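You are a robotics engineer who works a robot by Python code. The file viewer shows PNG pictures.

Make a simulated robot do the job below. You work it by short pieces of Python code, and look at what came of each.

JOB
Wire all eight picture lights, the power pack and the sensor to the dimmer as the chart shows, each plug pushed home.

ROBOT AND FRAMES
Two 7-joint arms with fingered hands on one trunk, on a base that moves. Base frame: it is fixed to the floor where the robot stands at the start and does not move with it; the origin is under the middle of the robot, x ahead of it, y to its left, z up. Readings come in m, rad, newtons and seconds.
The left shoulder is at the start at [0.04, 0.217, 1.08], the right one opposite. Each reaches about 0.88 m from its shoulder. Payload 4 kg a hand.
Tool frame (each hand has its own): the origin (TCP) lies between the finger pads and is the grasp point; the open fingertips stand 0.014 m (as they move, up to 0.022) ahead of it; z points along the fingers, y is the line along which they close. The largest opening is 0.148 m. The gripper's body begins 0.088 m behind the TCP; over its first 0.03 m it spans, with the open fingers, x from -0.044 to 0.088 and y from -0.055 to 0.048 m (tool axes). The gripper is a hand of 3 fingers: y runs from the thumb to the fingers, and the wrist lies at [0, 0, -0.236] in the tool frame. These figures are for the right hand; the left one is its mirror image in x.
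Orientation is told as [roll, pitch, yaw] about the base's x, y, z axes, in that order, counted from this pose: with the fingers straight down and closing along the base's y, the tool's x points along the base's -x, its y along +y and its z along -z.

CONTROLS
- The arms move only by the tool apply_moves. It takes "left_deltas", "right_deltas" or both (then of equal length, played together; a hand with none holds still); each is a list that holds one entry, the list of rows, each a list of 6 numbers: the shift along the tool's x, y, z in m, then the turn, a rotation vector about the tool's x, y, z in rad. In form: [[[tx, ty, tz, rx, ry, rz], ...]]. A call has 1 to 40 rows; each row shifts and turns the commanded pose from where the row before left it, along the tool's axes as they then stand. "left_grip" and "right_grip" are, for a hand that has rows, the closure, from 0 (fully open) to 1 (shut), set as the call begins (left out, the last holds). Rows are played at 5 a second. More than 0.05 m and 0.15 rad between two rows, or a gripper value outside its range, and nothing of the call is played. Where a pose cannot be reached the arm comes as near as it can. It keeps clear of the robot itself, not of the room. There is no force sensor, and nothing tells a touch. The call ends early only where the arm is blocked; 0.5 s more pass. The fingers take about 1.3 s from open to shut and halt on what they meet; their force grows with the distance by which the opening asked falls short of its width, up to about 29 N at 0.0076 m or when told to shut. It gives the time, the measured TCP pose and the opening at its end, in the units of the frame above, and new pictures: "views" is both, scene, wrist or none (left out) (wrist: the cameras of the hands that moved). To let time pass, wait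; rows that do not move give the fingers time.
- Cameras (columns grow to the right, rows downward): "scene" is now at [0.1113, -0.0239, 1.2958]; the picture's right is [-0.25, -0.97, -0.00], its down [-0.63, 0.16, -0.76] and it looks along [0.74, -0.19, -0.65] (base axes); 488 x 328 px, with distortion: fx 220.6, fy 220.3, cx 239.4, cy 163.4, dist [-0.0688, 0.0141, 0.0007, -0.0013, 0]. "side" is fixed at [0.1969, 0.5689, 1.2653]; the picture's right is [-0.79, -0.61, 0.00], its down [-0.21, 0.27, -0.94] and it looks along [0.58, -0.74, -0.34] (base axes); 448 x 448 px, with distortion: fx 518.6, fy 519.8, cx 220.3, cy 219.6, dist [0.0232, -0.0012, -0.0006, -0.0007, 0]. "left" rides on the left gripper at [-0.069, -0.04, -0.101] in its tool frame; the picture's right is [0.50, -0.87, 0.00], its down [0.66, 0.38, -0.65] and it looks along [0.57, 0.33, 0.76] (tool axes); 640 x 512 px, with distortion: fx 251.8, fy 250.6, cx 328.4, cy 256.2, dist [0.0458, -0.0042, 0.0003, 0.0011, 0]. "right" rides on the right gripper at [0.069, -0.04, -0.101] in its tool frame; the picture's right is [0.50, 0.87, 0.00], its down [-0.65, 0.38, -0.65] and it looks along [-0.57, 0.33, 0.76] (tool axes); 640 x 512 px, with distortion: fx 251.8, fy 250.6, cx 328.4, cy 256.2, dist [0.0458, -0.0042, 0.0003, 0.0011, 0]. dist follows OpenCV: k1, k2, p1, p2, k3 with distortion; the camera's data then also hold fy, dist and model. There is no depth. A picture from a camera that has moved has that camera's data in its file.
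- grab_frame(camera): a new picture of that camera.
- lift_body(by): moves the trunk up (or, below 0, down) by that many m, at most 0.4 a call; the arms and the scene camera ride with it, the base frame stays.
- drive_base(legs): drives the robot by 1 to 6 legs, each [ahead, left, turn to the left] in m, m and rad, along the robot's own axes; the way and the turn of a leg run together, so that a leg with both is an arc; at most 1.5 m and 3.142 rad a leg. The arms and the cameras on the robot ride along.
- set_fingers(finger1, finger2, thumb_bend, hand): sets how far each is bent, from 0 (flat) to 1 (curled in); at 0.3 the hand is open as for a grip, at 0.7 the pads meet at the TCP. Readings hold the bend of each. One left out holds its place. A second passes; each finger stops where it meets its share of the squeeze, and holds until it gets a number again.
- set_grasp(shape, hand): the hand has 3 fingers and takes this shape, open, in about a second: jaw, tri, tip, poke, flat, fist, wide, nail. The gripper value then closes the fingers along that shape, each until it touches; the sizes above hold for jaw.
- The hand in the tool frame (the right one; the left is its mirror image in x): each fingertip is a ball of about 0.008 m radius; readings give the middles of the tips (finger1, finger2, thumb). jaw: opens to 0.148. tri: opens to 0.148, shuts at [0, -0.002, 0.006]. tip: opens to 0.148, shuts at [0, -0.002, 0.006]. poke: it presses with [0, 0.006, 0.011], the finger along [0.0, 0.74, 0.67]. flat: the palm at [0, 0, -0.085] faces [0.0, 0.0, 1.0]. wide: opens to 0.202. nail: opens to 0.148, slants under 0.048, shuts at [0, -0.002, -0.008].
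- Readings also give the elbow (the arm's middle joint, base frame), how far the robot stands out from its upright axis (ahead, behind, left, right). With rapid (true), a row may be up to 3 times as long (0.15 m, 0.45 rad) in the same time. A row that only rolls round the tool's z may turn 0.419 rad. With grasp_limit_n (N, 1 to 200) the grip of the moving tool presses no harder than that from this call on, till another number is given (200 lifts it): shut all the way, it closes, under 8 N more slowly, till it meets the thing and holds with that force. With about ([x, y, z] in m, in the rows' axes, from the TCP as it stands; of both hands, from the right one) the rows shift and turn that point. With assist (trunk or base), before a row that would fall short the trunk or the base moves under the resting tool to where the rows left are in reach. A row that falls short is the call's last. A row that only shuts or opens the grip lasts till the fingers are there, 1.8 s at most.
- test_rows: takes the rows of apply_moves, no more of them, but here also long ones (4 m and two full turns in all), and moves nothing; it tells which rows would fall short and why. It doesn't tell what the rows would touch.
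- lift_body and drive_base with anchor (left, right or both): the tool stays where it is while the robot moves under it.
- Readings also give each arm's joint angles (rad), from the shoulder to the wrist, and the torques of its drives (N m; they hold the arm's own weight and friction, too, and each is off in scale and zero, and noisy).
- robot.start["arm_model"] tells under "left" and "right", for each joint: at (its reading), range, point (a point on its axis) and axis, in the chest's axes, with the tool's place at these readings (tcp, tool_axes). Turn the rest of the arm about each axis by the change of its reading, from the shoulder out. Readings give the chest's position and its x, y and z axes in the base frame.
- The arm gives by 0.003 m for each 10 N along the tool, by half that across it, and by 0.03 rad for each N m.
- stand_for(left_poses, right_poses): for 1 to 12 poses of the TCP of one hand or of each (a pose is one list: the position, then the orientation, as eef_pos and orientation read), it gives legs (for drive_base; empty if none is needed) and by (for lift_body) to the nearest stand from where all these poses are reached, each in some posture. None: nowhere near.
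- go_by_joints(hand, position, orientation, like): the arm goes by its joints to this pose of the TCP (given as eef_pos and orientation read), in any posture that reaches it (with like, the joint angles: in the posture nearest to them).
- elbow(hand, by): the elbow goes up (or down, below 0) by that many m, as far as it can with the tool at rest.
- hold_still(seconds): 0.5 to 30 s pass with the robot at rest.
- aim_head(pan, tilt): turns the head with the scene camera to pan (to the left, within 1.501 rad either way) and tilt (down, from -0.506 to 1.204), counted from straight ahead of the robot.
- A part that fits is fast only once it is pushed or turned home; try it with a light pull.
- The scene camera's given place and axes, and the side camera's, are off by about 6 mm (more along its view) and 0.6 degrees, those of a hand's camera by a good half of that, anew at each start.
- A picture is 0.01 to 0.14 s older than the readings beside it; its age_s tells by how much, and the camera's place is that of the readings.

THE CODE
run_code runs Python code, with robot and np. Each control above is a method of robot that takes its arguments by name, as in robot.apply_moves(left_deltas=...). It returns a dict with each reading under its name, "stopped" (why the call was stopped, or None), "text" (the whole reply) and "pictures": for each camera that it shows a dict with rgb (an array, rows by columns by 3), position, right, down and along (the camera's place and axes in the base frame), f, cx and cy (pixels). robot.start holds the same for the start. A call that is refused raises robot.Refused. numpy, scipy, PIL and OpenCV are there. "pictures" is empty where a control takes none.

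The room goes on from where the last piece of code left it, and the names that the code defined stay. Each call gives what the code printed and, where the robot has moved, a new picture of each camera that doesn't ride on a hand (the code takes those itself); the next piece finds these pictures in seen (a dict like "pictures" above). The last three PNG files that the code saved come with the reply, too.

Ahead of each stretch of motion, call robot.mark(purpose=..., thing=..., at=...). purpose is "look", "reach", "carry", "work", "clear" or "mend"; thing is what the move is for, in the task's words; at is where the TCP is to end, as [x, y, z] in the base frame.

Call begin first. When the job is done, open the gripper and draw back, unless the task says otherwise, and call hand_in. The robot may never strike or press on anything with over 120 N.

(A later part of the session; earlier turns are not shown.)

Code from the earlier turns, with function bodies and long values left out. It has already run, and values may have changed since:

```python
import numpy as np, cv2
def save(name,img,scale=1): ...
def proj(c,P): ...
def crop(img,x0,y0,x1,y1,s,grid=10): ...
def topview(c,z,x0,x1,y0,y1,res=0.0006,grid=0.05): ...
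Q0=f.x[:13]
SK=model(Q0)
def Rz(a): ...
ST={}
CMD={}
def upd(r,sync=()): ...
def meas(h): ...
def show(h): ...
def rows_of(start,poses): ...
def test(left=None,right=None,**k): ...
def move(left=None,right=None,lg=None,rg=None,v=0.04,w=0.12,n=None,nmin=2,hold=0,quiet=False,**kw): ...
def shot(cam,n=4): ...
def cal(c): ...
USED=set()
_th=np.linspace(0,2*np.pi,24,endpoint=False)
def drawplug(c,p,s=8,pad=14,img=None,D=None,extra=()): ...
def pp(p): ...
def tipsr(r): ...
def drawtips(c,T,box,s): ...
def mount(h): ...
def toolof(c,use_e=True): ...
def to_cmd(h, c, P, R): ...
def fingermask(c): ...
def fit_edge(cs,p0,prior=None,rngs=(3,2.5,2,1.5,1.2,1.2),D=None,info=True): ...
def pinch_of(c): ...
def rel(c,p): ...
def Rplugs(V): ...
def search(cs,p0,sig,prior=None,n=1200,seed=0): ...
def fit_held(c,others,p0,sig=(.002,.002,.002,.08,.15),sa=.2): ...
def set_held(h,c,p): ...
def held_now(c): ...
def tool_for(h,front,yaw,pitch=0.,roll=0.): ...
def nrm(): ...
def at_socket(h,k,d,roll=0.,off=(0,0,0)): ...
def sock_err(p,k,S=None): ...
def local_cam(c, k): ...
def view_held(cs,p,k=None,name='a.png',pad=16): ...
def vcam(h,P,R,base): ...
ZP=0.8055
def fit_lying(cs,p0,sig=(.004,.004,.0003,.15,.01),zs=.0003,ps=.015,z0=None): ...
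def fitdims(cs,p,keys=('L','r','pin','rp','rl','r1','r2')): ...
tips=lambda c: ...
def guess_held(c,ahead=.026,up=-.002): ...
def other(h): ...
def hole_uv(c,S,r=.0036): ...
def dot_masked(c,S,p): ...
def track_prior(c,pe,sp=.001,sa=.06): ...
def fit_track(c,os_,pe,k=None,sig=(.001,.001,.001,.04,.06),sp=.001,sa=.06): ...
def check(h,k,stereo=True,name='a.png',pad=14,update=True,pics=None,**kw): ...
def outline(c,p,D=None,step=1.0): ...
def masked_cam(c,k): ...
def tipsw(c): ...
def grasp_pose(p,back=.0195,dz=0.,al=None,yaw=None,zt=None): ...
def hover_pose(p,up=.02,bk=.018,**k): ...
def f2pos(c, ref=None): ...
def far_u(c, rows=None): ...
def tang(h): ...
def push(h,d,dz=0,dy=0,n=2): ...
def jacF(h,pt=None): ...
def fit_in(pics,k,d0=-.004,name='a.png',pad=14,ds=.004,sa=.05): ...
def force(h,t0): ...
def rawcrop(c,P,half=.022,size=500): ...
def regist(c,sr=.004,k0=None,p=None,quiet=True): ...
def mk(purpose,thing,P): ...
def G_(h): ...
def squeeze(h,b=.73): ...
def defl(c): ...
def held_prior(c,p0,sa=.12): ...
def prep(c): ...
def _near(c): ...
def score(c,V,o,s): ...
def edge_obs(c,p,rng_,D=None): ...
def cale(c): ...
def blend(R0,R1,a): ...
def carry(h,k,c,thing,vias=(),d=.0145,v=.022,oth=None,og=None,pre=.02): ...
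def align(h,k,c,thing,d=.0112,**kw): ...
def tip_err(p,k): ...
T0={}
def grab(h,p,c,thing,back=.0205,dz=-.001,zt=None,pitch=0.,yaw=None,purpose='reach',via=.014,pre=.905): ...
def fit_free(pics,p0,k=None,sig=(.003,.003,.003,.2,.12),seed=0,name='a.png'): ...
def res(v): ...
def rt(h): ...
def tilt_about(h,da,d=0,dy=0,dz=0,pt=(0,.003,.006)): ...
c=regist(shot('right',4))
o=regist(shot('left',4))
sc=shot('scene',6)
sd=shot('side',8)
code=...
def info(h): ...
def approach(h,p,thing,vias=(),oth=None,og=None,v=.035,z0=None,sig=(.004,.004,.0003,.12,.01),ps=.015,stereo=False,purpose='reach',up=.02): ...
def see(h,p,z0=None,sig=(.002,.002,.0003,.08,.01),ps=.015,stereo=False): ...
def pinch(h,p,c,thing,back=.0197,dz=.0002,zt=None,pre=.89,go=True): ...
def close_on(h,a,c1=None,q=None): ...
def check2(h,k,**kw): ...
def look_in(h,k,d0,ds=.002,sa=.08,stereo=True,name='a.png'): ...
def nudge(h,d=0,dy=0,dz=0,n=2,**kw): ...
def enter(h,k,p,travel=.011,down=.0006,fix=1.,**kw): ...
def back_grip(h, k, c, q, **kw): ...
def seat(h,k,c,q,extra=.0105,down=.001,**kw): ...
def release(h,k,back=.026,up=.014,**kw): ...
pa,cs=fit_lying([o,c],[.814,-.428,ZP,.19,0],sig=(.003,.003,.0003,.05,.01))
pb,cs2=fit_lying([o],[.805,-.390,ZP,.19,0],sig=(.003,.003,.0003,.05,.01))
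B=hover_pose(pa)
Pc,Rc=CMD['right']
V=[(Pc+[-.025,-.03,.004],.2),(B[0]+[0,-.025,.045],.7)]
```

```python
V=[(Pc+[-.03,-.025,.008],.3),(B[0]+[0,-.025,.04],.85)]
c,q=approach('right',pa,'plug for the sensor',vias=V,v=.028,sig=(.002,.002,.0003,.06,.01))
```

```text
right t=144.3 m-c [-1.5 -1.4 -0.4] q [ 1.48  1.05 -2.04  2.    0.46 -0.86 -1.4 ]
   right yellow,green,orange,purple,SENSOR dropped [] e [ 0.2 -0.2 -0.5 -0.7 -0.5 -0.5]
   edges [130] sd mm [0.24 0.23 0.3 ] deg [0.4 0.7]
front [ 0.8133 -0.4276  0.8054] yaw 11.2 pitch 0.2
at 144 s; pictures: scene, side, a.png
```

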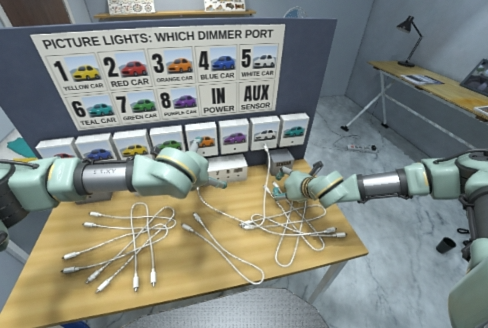

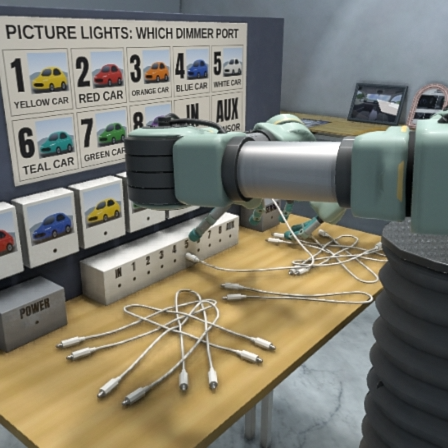

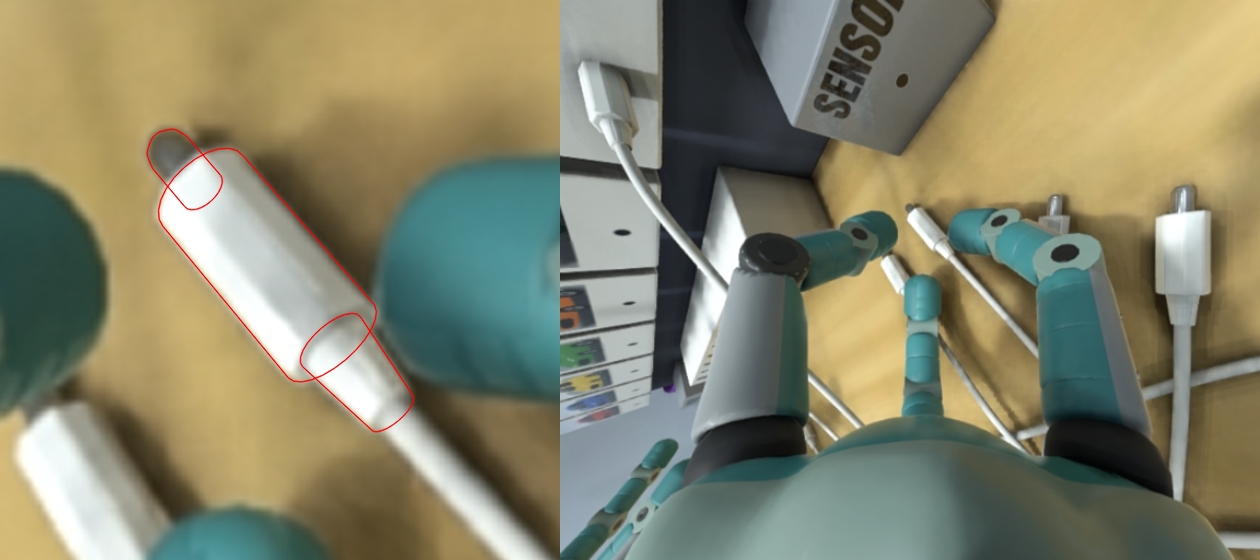

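```python
c,q=pinch('right',q,c,'plug for the sensor')
```

```text
right t=145.9 m-c [-1.  -1.5  1.5] q [ 1.44  0.99 -2.02  1.91  0.44 -0.81 -1.39]
   right yellow,green,orange,SENSOR dropped [] e [ 0.7 -0.4 -0.4  0.5  0.   1.5]
   edges [107] sd mm [0.2  0.23 0.29] deg [0.4 0.6]
front [ 0.813  -0.427   0.8056] yaw 11.3 pitch 0.3
  before squeeze: behind 19.8 side -0.8 tips above axis 1.9 defl 0.4 yaw err -0.1
   tips [[12.9, 3.8, 7.3], [-10.9, 4.4, 6.5], [0.2, -15.8, 6.5]]
   right yellow,green,orange,SENSOR dropped [] e [-0.1 -0.1 -2.1  0.3 -0.8 -0.3]
   edges [91] sd mm [0.34 0.42 0.55] deg [0.6 1. ]
front [ 0.8155 -0.4266  0.8058] yaw 10.4 pitch 0.2 | ahead 19.4 side -0.2 up -2.2 | alpha 49.8 yaw-in-hand 0.8
  after squeeze: defl 3.1
at 147 s; pictures: scene, side, a.png
```

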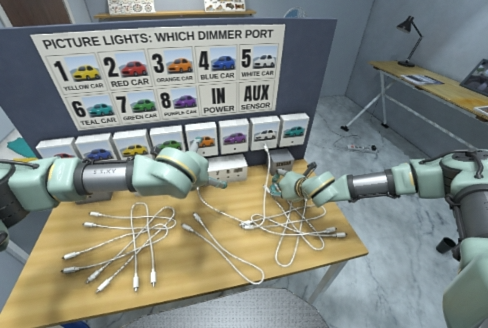

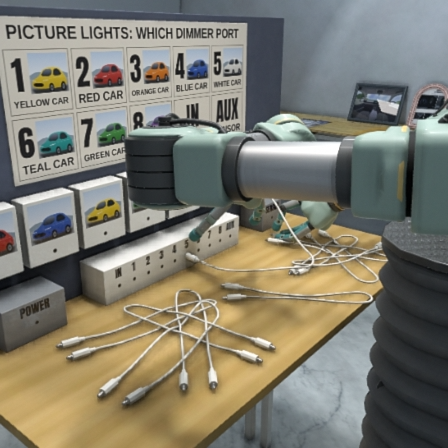

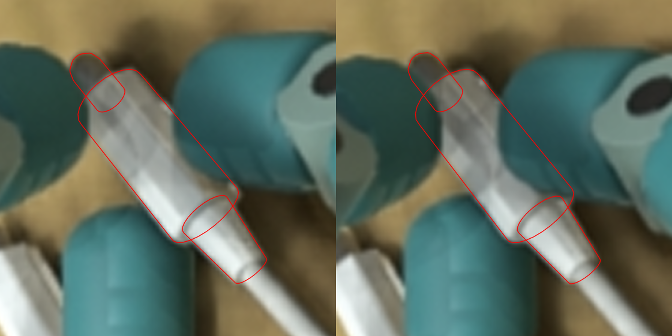

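```python
Pc,Rc=CMD['right']
carry('right','SENSOR',c,'plug to the sensor',vias=[(Pc+[0,-.004,.016],.1)],d=.0135,pre=.008,v=.016)
c,p,os_=check2('right','SENSOR')
```

```text
right t=148.7 pos [ 0.8168 -0.4746  0.8408] m-c mm [-1.5 -1.6  0.6] rot [-0.003 -0.     0.004] gap 0.0096 q [ 1.55  0.99 -2.05  1.88  0.61 -0.95 -1.3 ] elb [ 0.46 -0.65  1.13]
   tips [[12.2, 6.5, 6.7], [-10.9, 4.4, 6.5], [0.2, -15.8, 6.5]] bend [0.67, 0.67, 0.65]
   right yellow,green,orange,purple,SENSOR dropped [] e [ 0.  -0.6 -1.6  2.2 -0.8 -2.7]
   left p3,p4,p6,p7,p8,AUX,orange,purple,teal dropped [] e [ 1.1  0.9  1.1 -0.1  1.   0.2]
 expected   front vs SENSOR: depth -14.1 side -1.7 up 0.9 | tip side -1.7 up 0.9 | yaw 0.1 pitch 0.1
   edges [95, 37] sd mm [0.2  0.15 0.21] deg [0.8 1.2]
   ahead 20.4 side -0.1 up -3.1 | alpha 48.1 yaw-in-hand 2.9
 seen       front vs SENSOR: depth -14.1 side -2.2 up -0.2 | tip side -2.5 up 0.1 | yaw -2.0 pitch 1.8
  defl 3.1
   edges [99] sd mm [0.43 0.36 0.57] deg [0.7 1. ]
front [ 0.8387 -0.4765  0.8292] yaw -4.1 pitch 3.0 | ahead 20.4 side -0.2 up -3.2 | alpha 46.9 yaw-in-hand 3.5
 own only   front vs SENSOR: depth -14.1 side -2.3 up 0.0 | tip side -2.7 up 0.5 | yaw -2.7 pitch 3.0
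at 150 s; pictures: scene, side, a.png
```

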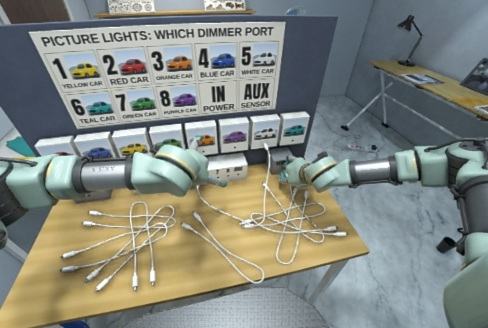

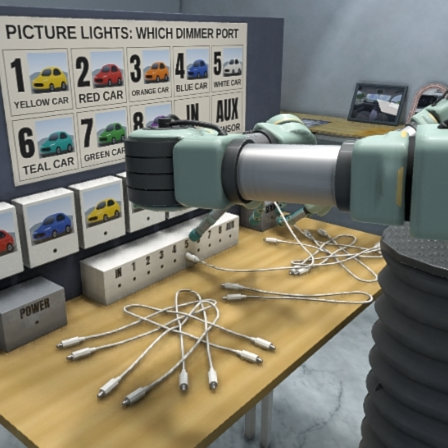

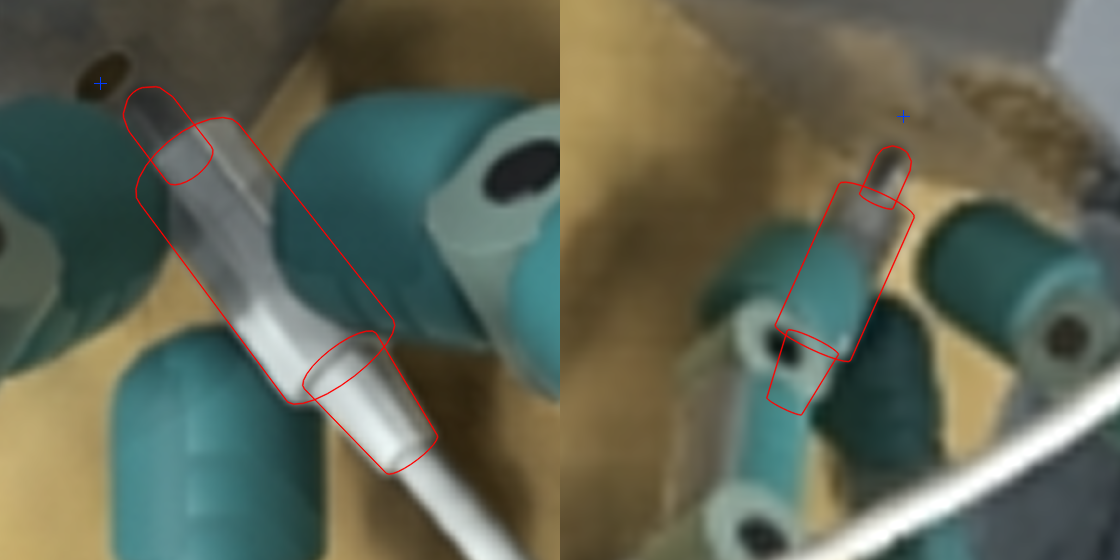

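```python
def align2(h,k,c,p,d=.0112,**kw):
    Pc,Rc=CMD[h]; Pt,Rt=toolof(c); set_held(h,c,p); B=to_cmd(h,c,*at_socket(h,k,d)); mk('work','line the plug up with '+k,B[0]); move(**{h:[B]},n=2,quiet=True); info(h)
    return check2(h,k,**kw)
c,p,os_=align2('right','SENSOR',c,p,d=.0115)
```

```text
right t=150.5 m-c [-1.1 -0.9  0.1] q [ 1.58  0.98 -2.08  1.85  0.65 -0.87 -1.38]
   right yellow,green,orange,purple,SENSOR dropped [] e [ 0.8  0.6 -0.2 -0.8 -1.   0.5]
   left p3,p4,p6,p7,p8,AUX,orange,purple,teal dropped [] e [ 1.1  0.9  1.1 -0.1  1.   0.2]
 expected   front vs SENSOR: depth -11.0 side 0.8 up -0.8 | tip side 0.8 up -0.8 | yaw -0.1 pitch 0.2
   edges [89, 19] sd mm [0.27 0.2  0.3 ] deg [1.1 1.8]
   ahead 20.2 side 0.5 up -3.2 | alpha 47.5 yaw-in-hand 3.2
 seen       front vs SENSOR: depth -11.2 side 0.8 up -0.9 | tip side 0.7 up -0.7 | yaw -0.4 pitch 0.8
  defl 3.1
   edges [99] sd mm [0.4  0.37 0.58] deg [0.7 1. ]
front [ 0.842  -0.4733  0.8282] yaw -2.2 pitch 1.8 | ahead 20.5 side 0.2 up -3.7 | alpha 46.5 yaw-in-hand 3.5
 own only   front vs SENSOR: depth -10.8 side 1.0 up -1.0 | tip side 0.9 up -0.7 | yaw -0.7 pitch 1.8
at 150 s; pictures: scene, side, a.png
```

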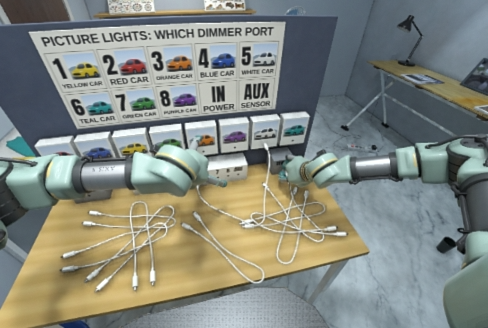

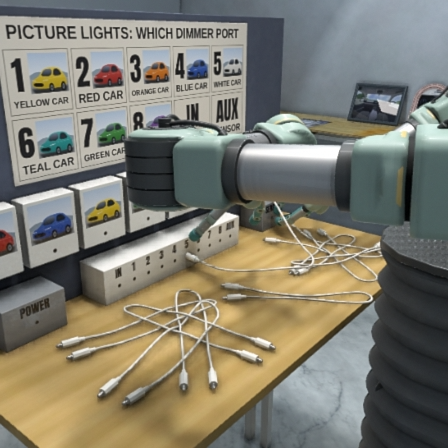

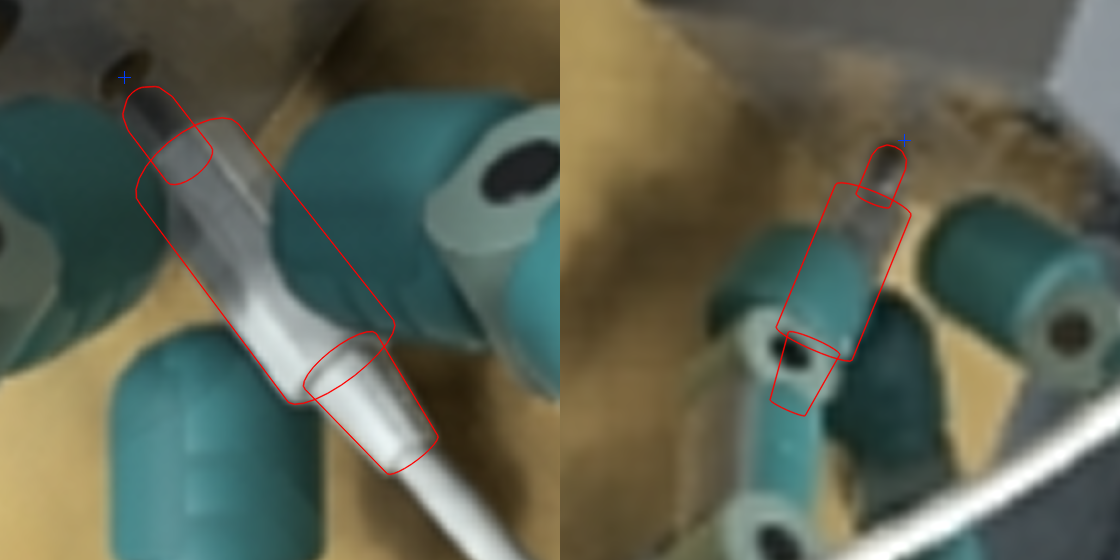

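```python
c,q,os_=enter('right','SENSOR',p)
```

```text
right t=152.1 m-c [-3.9 -1.5 -1.6] q [ 1.58  0.96 -2.08  1.8   0.68 -0.85 -1.41]
   right green,orange,purple dropped [] e [-0.5 -0.1 -0.5  0.1 -0.9  0.2]
   left p3,p4,p6,p7,p8,AUX,orange,purple,teal dropped [] e [ 0.7 -0.3  0.9  1.   1.2  0.4]
   edges [90, 11] sd mm [0.29 0.22 0.28] deg [1.3 2.3]
   front vs SENSOR: depth -6.3 side -0.3 up -1.3 | tip side -0.2 up -0.3 | yaw 0.6 pitch 5.7
  defl 0.6 ahead 17.2 side 1.1 up -2.4 | alpha 42.0 yaw-in-hand 2.2 F 6.6 thumb gap 0.7
at 152 s; pictures: scene, side, a.png
```

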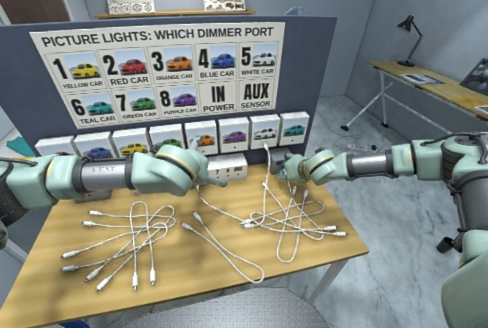

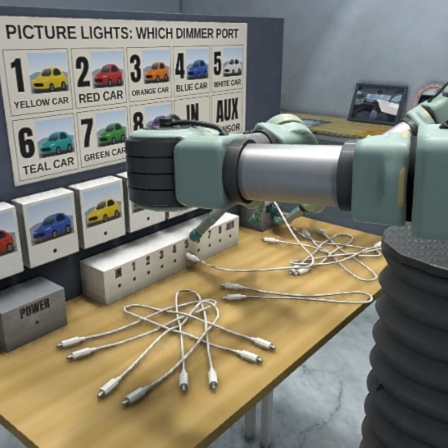

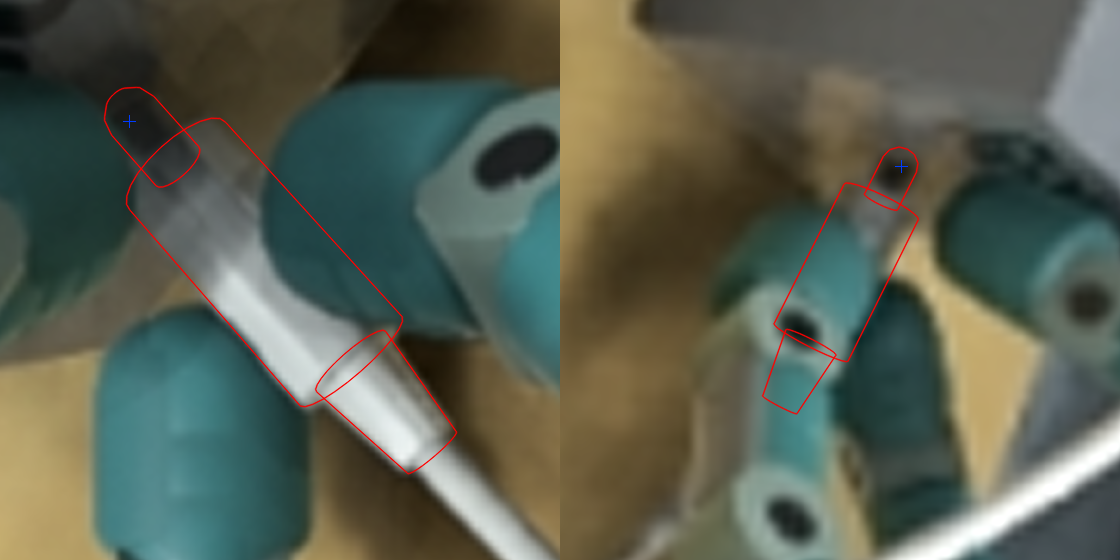

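```python
c,q,os_=back_grip('right','SENSOR',c,q)
```

```text
right t=153.9 m-c [ 0.5 -1.  -1.5] q [ 1.56  1.   -2.07  1.87  0.63 -0.89 -1.37]
   right yellow,green,orange,purple dropped [] e [ 0.2 -0.5  0.3 -0.1 -0.3  0.8]
   left p3,p4,p6,p7,p8,AUX,orange,purple,teal dropped [] e [ 0.7  1.1  0.2  0.4 -0.9  0.6]
   edges [101, 42] sd mm [0.22 0.16 0.25] deg [0.6 0.9]
   front vs SENSOR: depth -5.4 side 0.5 up -0.9 | tip side 0.4 up 0.5 | yaw -0.7 pitch 8.2
  defl 0.2 ahead 38.4 side -0.7 up 1.0 | alpha 39.7 yaw-in-hand 3.5 F -0.5 thumb gap 14.2
at 154 s; pictures: scene, side, a.png
```

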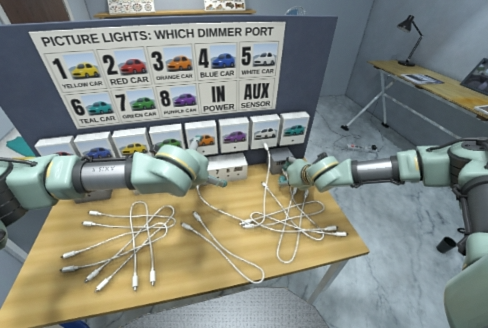

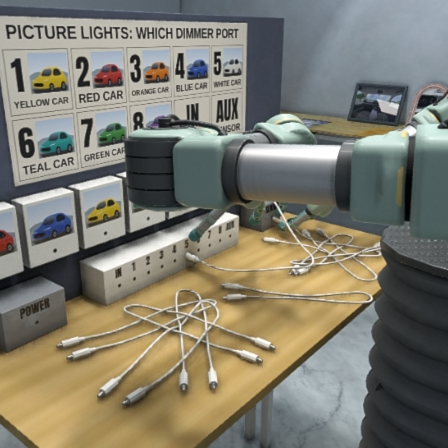

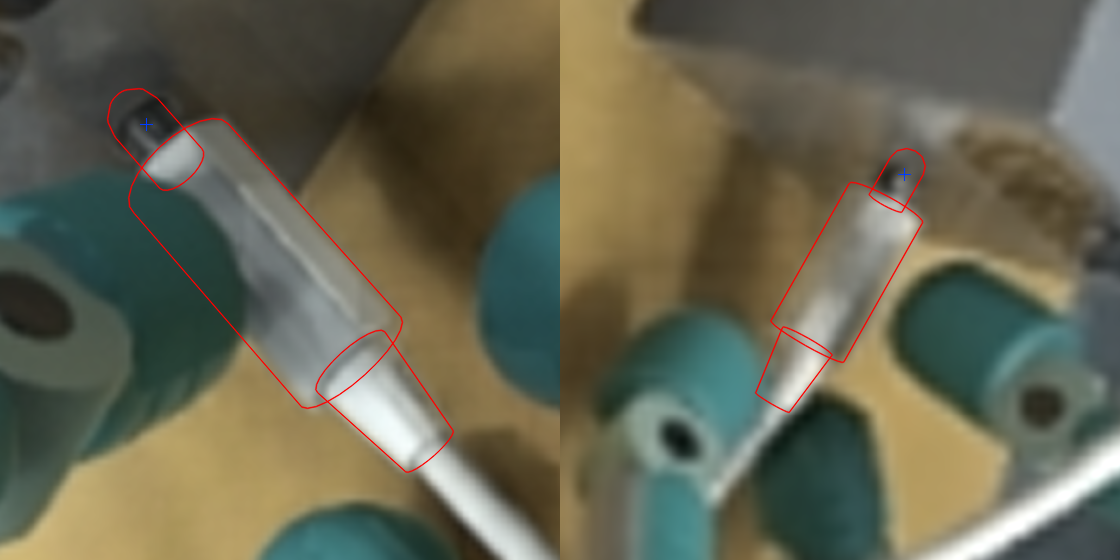

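```python
c,q,os_=seat('right','SENSOR',c,q)
```

```text
pinch point vs socket [-38.3   0.1  -1.8]
   tips [[6.6, 2.7, 3.7], [-8.3, 1.4, 4.7], [-0.5, -20.6, 6.4]]
  right t=156.8 m-c [-10.9   0.3  -4.6] q [ 1.56  0.97 -2.08  1.82  0.66 -0.85 -1.4 ]
   right yellow,green,orange,purple dropped [] e [-0.6  0.8 -0.5  0.8 -0.  -0.3]
   left p3,p4,p6,p7,p8,AUX,orange,purple,teal dropped [] e [ 0.   1.2 -0.1 -0.7  0.8  0.8]
   edges [44, 7] sd mm [0.52 0.25 0.37] deg [1.5 2.4]
   front vs SENSOR: depth -0.9 side 0.0 up 0.1 | tip side 0.6 up 0.2 | yaw 3.5 pitch 0.2
  defl 2.8 ahead 33.6 side 4.2 up 5.2 | alpha 46.7 yaw-in-hand -0.5 F 28.4 thumb gap 9.1
at 157 s; pictures: scene, side, a.png
```

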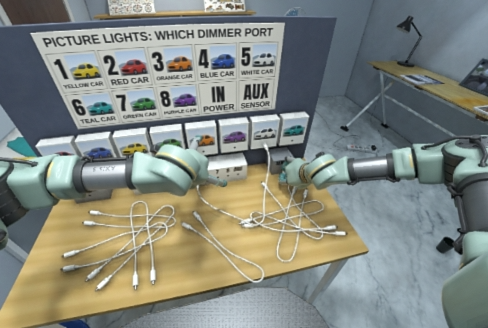

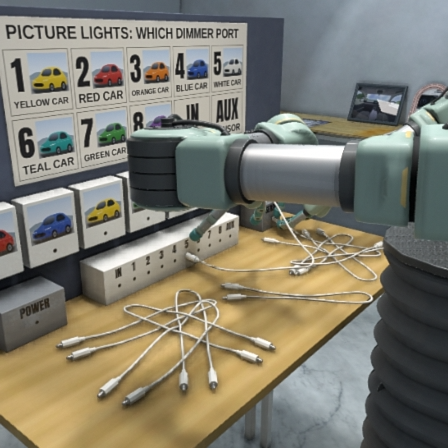

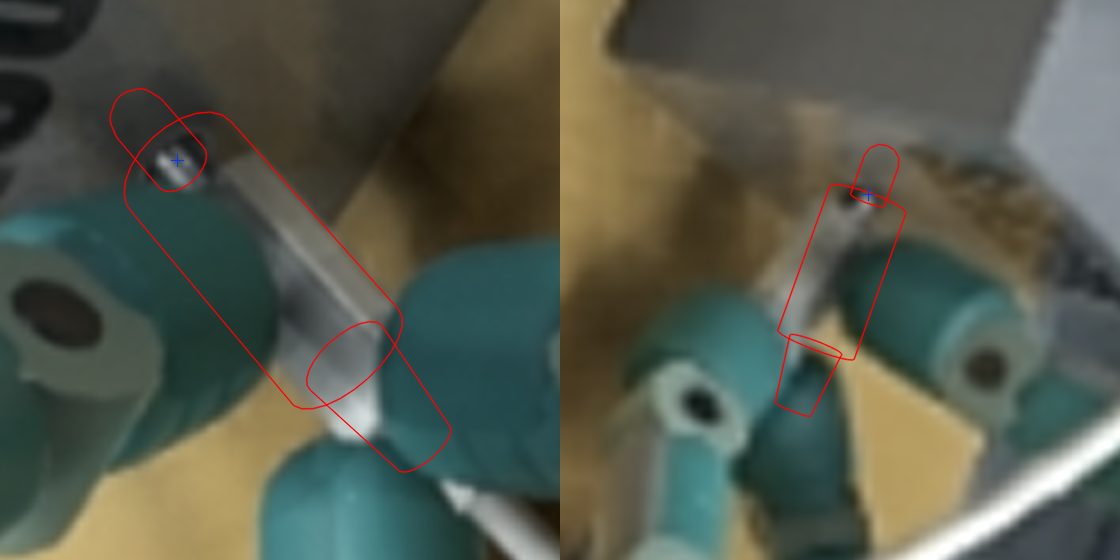

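```python
mk('mend','level the jammed plug in the sensor',CMD['right'][0]-.009*nrm())
nudge('right',-.0095,0,.0035,n=3); info('right')
c,q,os_=look_in('right','SENSOR',-.0054,sa=.12); print(rt('right'), Rz(Q0[3]).T@(pinch_of(c)[0]-SK['SENSOR']))
```

```text
right t=158.1 m-c [-1.1 -1.9 -0.7] q [ 1.57  0.99 -2.07  1.85  0.65 -0.88 -1.39]
   right yellow,green,orange,purple dropped [] e [0.3 0.4 0.4 0.3 0.4 0.5]
   left p3,p4,p6,p7,p8,AUX,orange,purple,teal dropped [] e [-0.5  1.  -0.2  0.2  0.8  1.1]
   edges [46, 16] sd mm [0.5  0.21 0.31] deg [1.3 1.8]
   front vs SENSOR: depth -2.0 side -0.4 up -0.8 | tip side -0.8 up 0.2 | yaw -2.3 pitch 6.4
  defl 3.0 ahead 30.2 side -2.6 up -7.2 | alpha 41.4 yaw-in-hand 5.1 F 4.8 thumb gap 8.8
r [8.7 7.5] t [2.9 2.4] z [4.8 4.9] [-0.0329 -0.0018  0.0029]
at 159 s; pictures: scene, side, a.png
```

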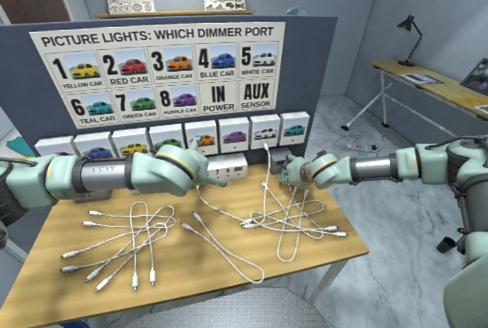

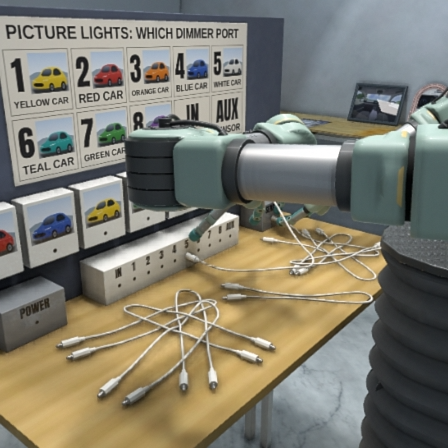

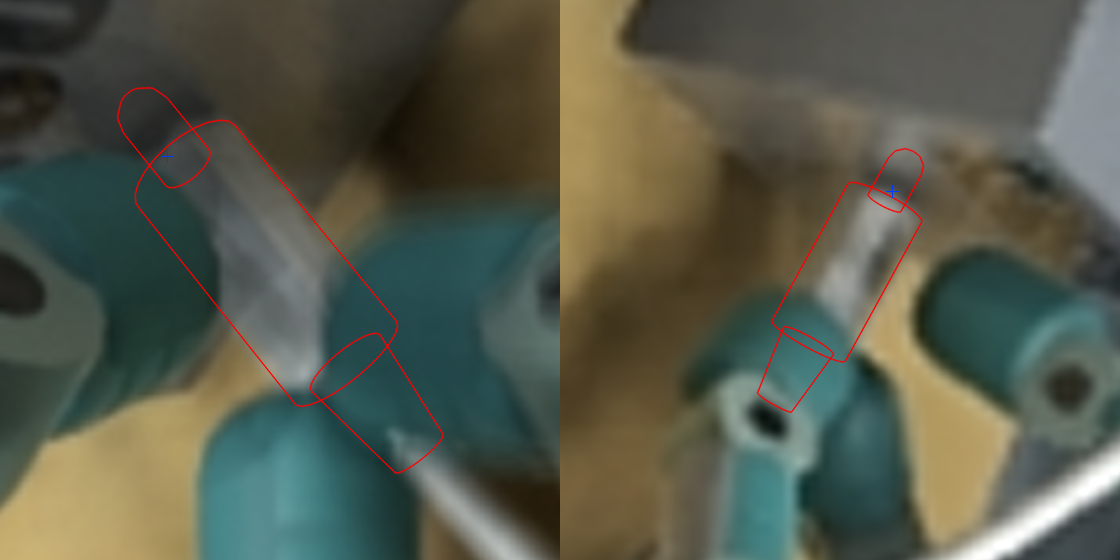

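```python
c,q,os_=look_in('right','SENSOR',-.001,sa=.06)
```

```text
right yellow,green,orange,purple dropped [] e [-0.7 -0.2 -0.9  0.1 -0.6 -0.5]
   left p3,p4,p6,p7,p8,AUX,orange,purple,teal dropped [] e [-0.5  1.  -0.2  0.2  0.8  1.1]
   edges [45, 17] sd mm [1.19 0.21 0.32] deg [1.2 1.7]
   front vs SENSOR: depth -1.5 side 0.8 up -0.3 | tip side 0.5 up 0.5 | yaw -2.1 pitch 4.8
  defl 3.5 ahead 29.6 side -2.6 up -5.8 | alpha 43.1 yaw-in-hand 5.0 F 4.8 thumb gap 7.5
at 159 s; pictures: a.png
```

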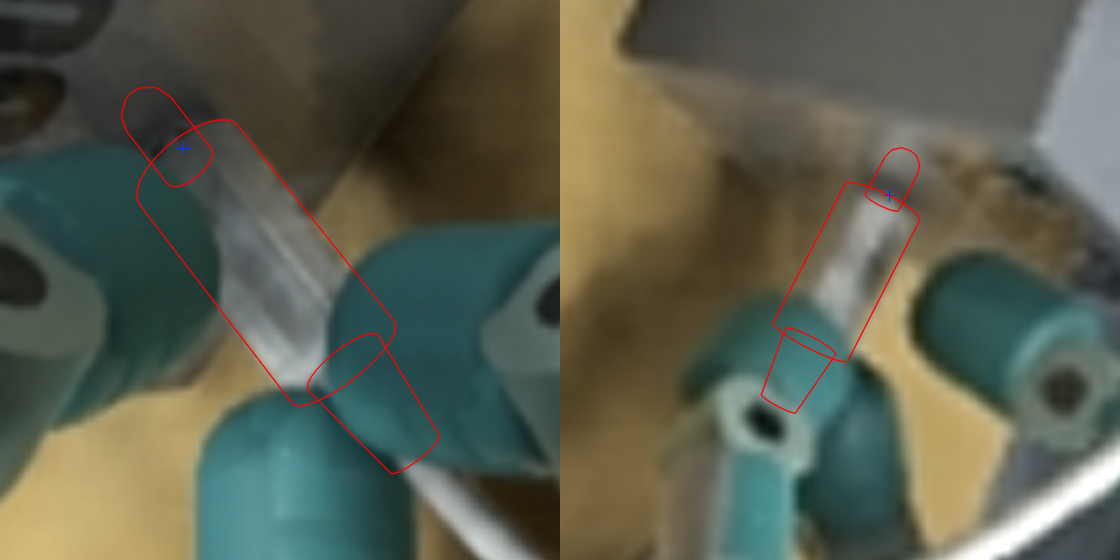

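```python
def zoom(c,P,hw=22,s=13,gamma=.6,marks=()):
    cc=cale(c); u=proj(cc,P); x0,y0=int(u[0])-hw,int(u[1])-hw; im=c['rgb'][y0:y0+2*hw,x0:x0+2*hw].astype(float)
    lo,hi=np.percentile(im,.5),np.percentile(im,99.7); im=(np.clip((im-lo)/(hi-lo),0,1)**gamma*255).astype(np.uint8); o=cv2.resize(im,None,fx=s,fy=s,interpolation=cv2.INTER_CUBIC)
    for M in marks:
        v=(proj(cc,M)-[x0-.5,y0-.5])*s; cv2.polylines(o,[np.round(v*16).astype(np.int32)],True,(255,0,0),1,cv2.LINE_AA,4)
    return o
def ring(k,d=0,r=.006): B=Rz(Q0[3]); return SK[k]+d*B[:,0]+r*(np.cos(_th)[:,None]*B[:,1]+np.sin(_th)[:,None]*B[:,2])
c=regist(shot('right',10)); o=regist(shot('left',10)); k='SENSOR'
save('a.png',np.hstack([zoom(c,SK[k]-.012*nrm(),30,10,marks=[ring(k)]),zoom(o,SK[k]-.012*nrm(),20,15,marks=[ring(k)])]))
```

```text
right yellow,green,orange,purple dropped [] e [-0.7 -0.2 -0.9  0.1 -0.6 -0.5]
   left p3,p4,p6,p7,p8,AUX,orange,purple,teal dropped [] e [-0.5  1.  -0.2  0.2  0.8  1.1]
at 159 s; pictures: a.png
```

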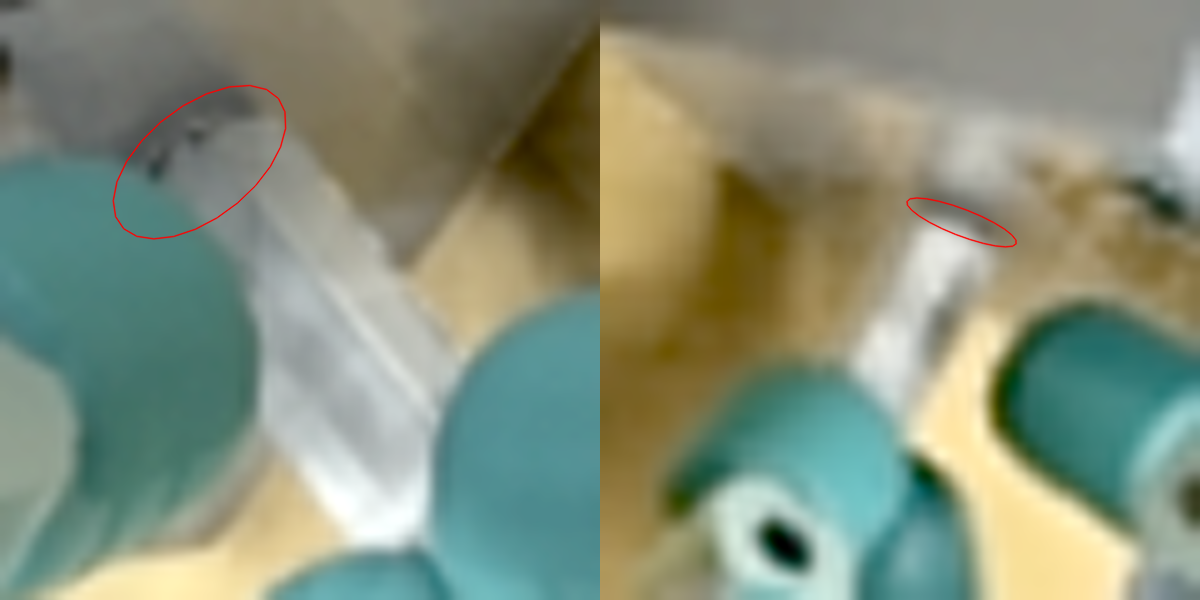

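```python
mk('work','push the plug home in the sensor',CMD['right'][0]+.004*nrm())
nudge('right',.009,.001,0,n=4); info('right')
c,q,os_=look_in('right','SENSOR',-.0005,sa=.06); print(rt('right'), Rz(Q0[3]).T@(pinch_of(c)[0]-SK['SENSOR']))
save('b.png',np.hstack([zoom(c,SK[k]-.012*nrm(),30,10,marks=[ring(k)]),zoom(os_[0],SK[k]-.012*nrm(),20,15,marks=[ring(k)])]))
```

```text
right t=160.0 m-c [-7.3 -2.8 -2.1] q [ 1.57  0.97 -2.08  1.83  0.67 -0.86 -1.41]
   right yellow,green,orange,purple dropped [] e [-0.1  1.5 -0.   0.4  0.2  0. ]
   left p3,p4,p6,p7,p8,AUX,orange,purple,teal dropped [] e [ 1.  -0.3 -0.3  0.8  2.8  0.3]
   edges [33, 12] sd mm [1.71 0.22 0.34] deg [1.6 2.3]
   front vs SENSOR: depth -0.2 side -0.2 up 0.0 | tip side 0.2 up 0.1 | yaw 2.3 pitch 0.5
  defl 3.9 ahead 29.5 side 0.3 up -3.6 | alpha 46.8 yaw-in-hand 0.5 F 17.8 thumb gap 5.8
r [9.3 6.5] t [4.2 3.5] z [4.1 4.3] [-0.0297 -0.0011  0.0033]
at 160 s; pictures: scene, side, a.png, b.png
```

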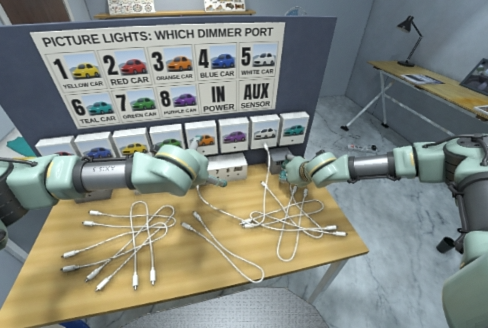

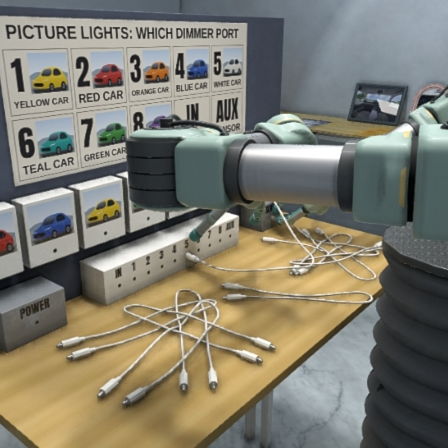

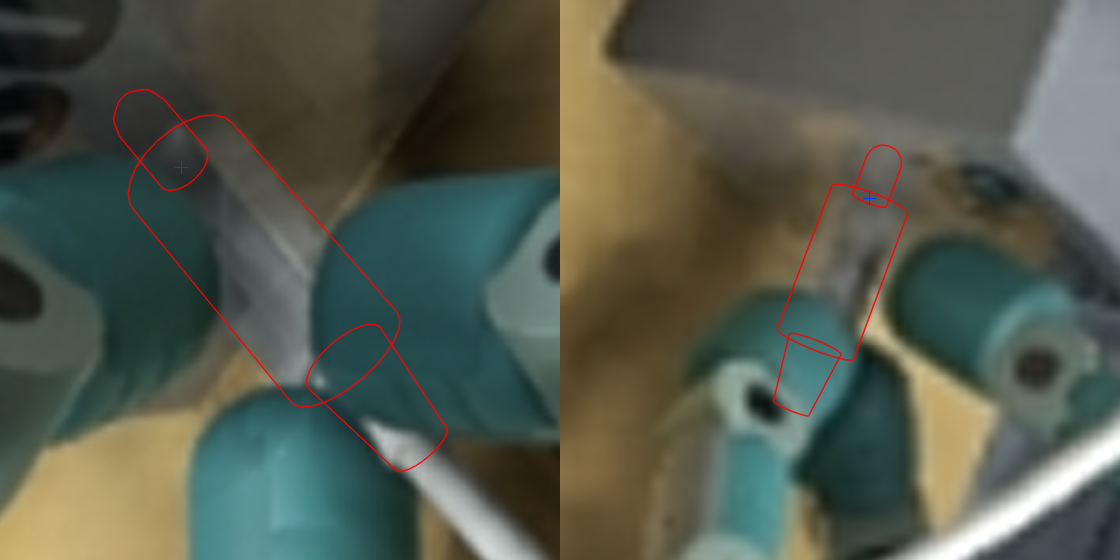

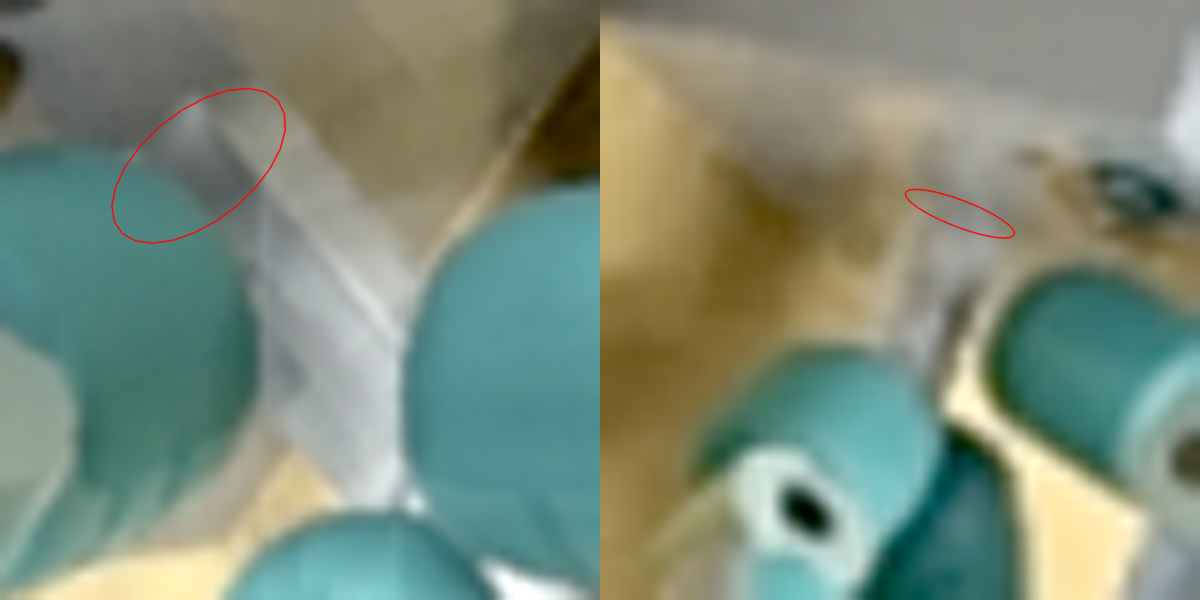

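```python
o=os_[0]
pb,cs2=fit_lying([o,c],pb,sig=(.004,.004,.0003,.1,.01))
save('a.png',np.hstack([drawplug(x,pb,pad=30) for x in cs2]))
save('b.png',np.hstack([o['rgb'],c['rgb']]))
```

```text
edges [72, 34] sd mm [0.18 0.23 0.17] deg [1.2 0.7]
front [ 0.8178 -0.3867  0.8052] yaw 18.1 pitch -1.0
at 160 s; pictures: a.png, b.png
```

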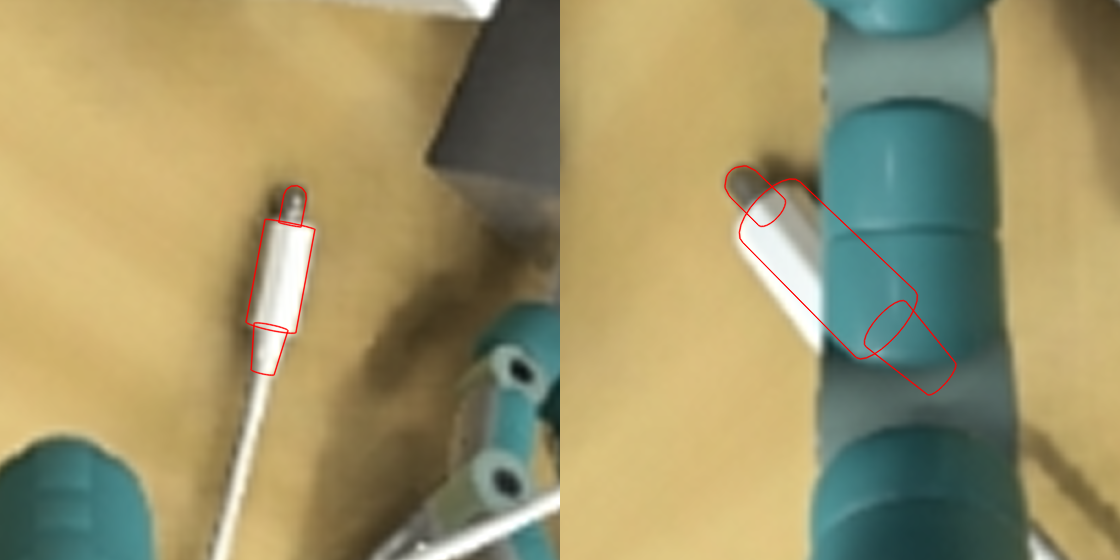

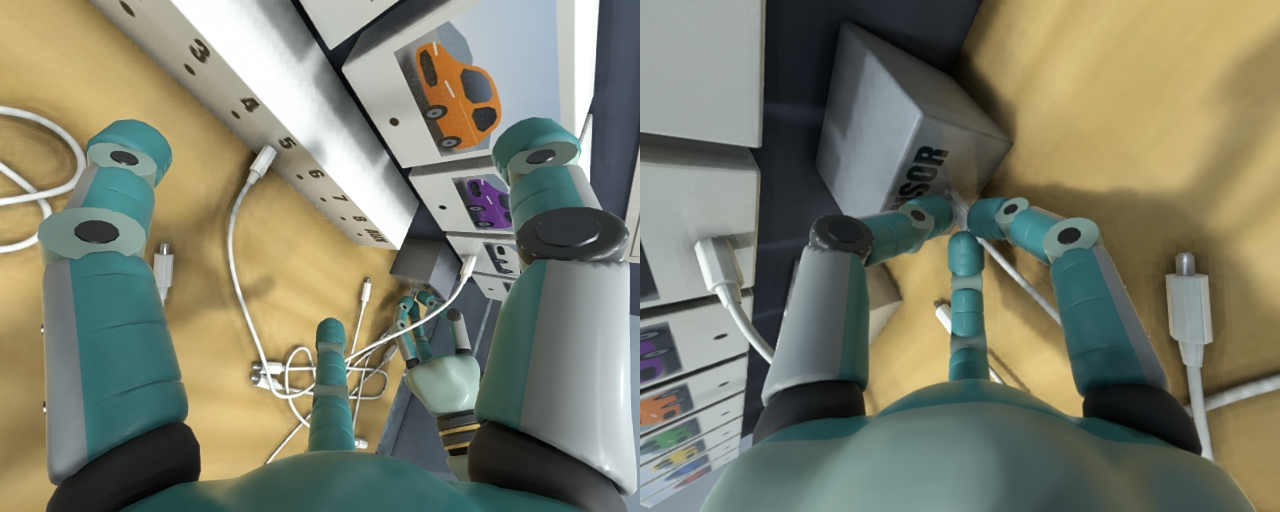

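```python
def let_go(h,k):
    Pc,Rc=CMD[h]; mc=(meas(h)[0]-Pc)@nrm(); mk('clear','plug in '+k,Pc-.028*nrm()+[0,0,.018])
    move(**{h:[(Pc+(mc-.003)*nrm(),Rc)],G_(h):.80},n=2,quiet=True)
    return [(Pc-.028*nrm()+[0,0,.016],0.)]
V=let_go('right','SENSOR'); pb[3]=np.radians(15)
c,q=approach('right',pb,'plug for AUX',vias=V,v=.025,sig=(.002,.002,.0003,.08,.01),stereo=True)
qs=fit_in([c,regist(shot('left',4))],'SENSOR',0,name='b.png')
```

```text
right t=162.8 m-c [ 0.6 -2.2  0.4] q [ 1.51  0.98 -2.05  2.    0.48 -0.85 -1.4 ]
   right blue,yellow,green,orange,purple dropped [] e [-0.4  0.1 -0.8 -0.2 -0.9 -0.8]
   left p3,p4,p6,p7,p8,AUX,orange,purple,teal dropped [] e [ 0.4 -0.6  1.   2.3  2.  -0.8]
   edges [136, 56] sd mm [0.14 0.13 0.17] deg [0.4 0.5]
front [ 0.818  -0.3861  0.8053] yaw 11.6 pitch -1.9
   left p3,p4,p6,p7,p8,AUX,orange,purple,teal dropped [] e [ 0.4 -0.5  1.   2.3  1.9 -0.8]
   edges [115, 31] sd mm [0.23 0.07 0.34] deg [0.2 1.1]
   front vs SENSOR: depth 0.2 side 0.1 up -0.4 | tip side 0.3 up -0.4 | yaw 1.1 pitch 0.2
at 163 s; pictures: scene, side, a.png, b.png
```

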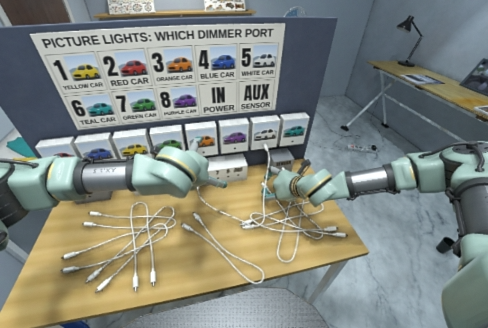

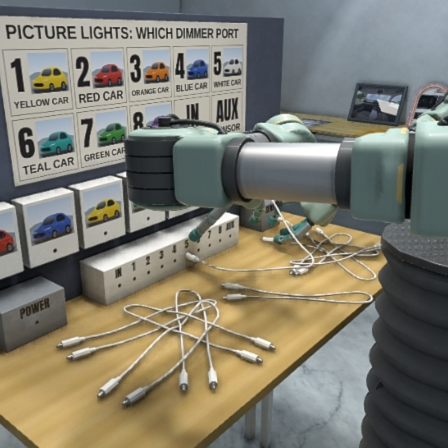

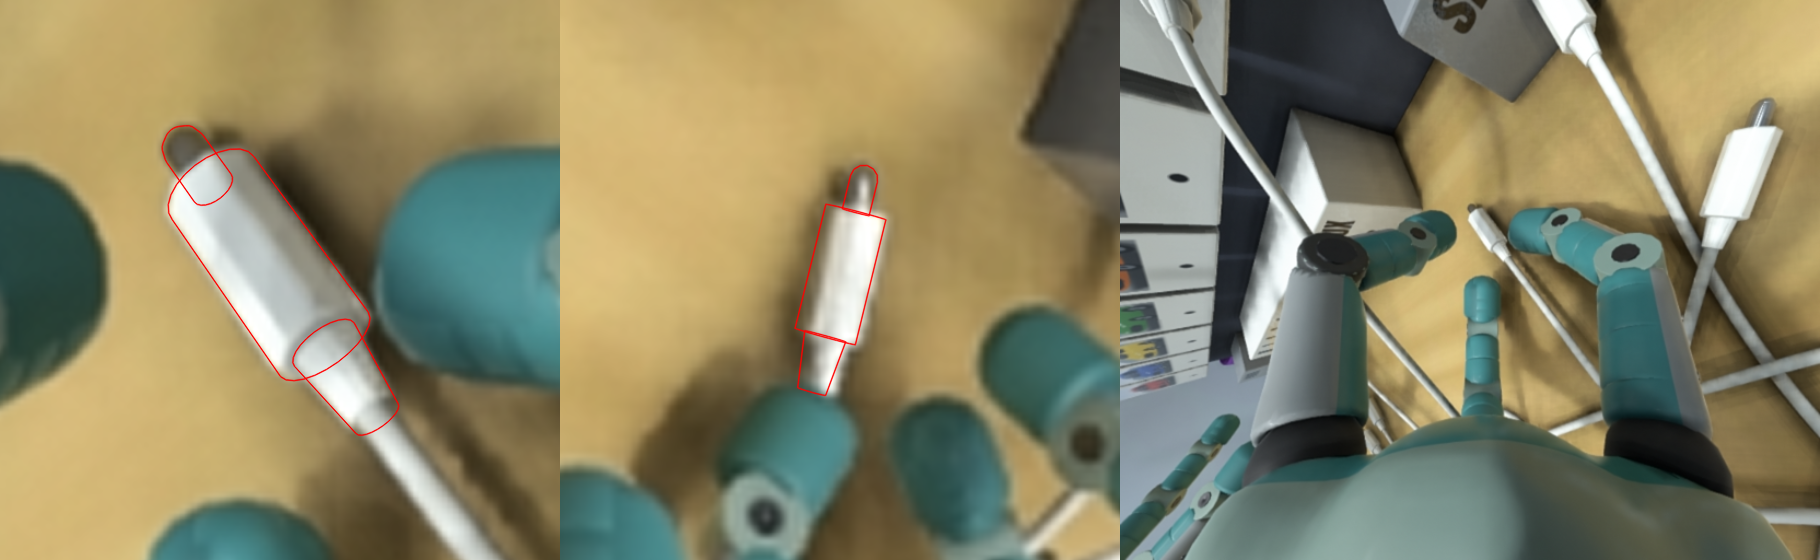

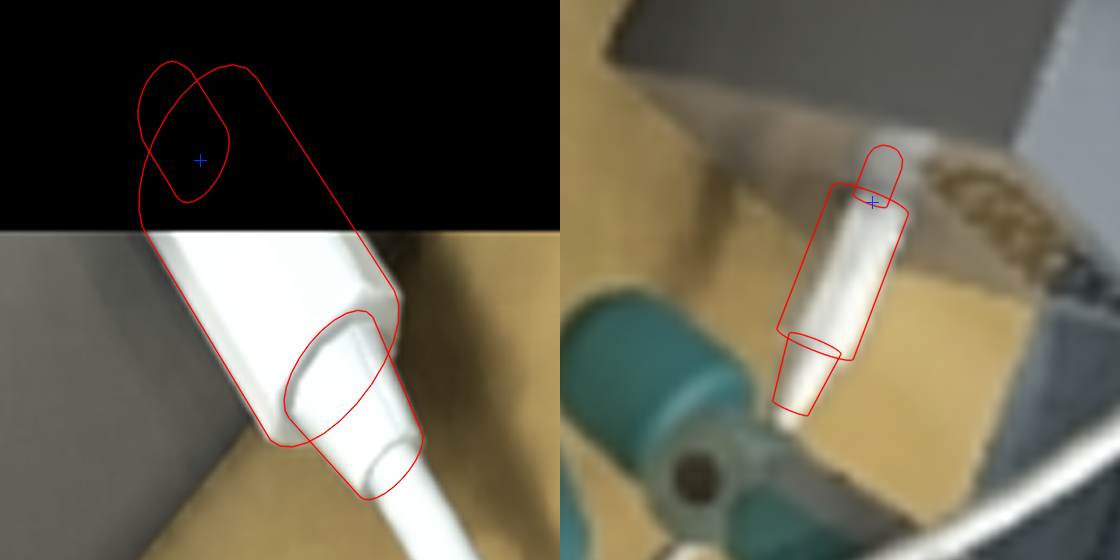

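```python
q[4]=0; q[2]=ZP
c,q=pinch('right',q,c,'plug for AUX')
```

```text
right t=164.5 m-c [ 2.  -0.5  3.5] q [ 1.45  0.9  -2.02  1.92  0.47 -0.9  -1.33]
   right blue,yellow,green,orange dropped [] e [-0.5 -0.6 -1.   0.7  1.3 -1.3]
   edges [110] sd mm [0.19 0.23 0.28] deg [0.5 0.7]
front [ 0.8192 -0.3844  0.8055] yaw 11.1 pitch -0.3
  before squeeze: behind 19.6 side -0.1 tips above axis 2.3 defl 0.2 yaw err 0.8
   tips [[12.2, 4.3, 6.4], [-10.4, 3.7, 6.9], [0.0, -15.3, 5.8]]
   right blue,yellow,green,orange dropped [] e [ 0.5 -0.5  0.5 -1.3 -0.6  0.2]
   edges [93] sd mm [0.34 0.44 0.57] deg [0.6 1. ]
front [ 0.8203 -0.3855  0.8058] yaw 11.9 pitch -1.4 | ahead 19.4 side -0.1 up -1.6 | alpha 51.3 yaw-in-hand -0.1
  after squeeze: defl 3.3
at 166 s; pictures: scene, side, a.png
```

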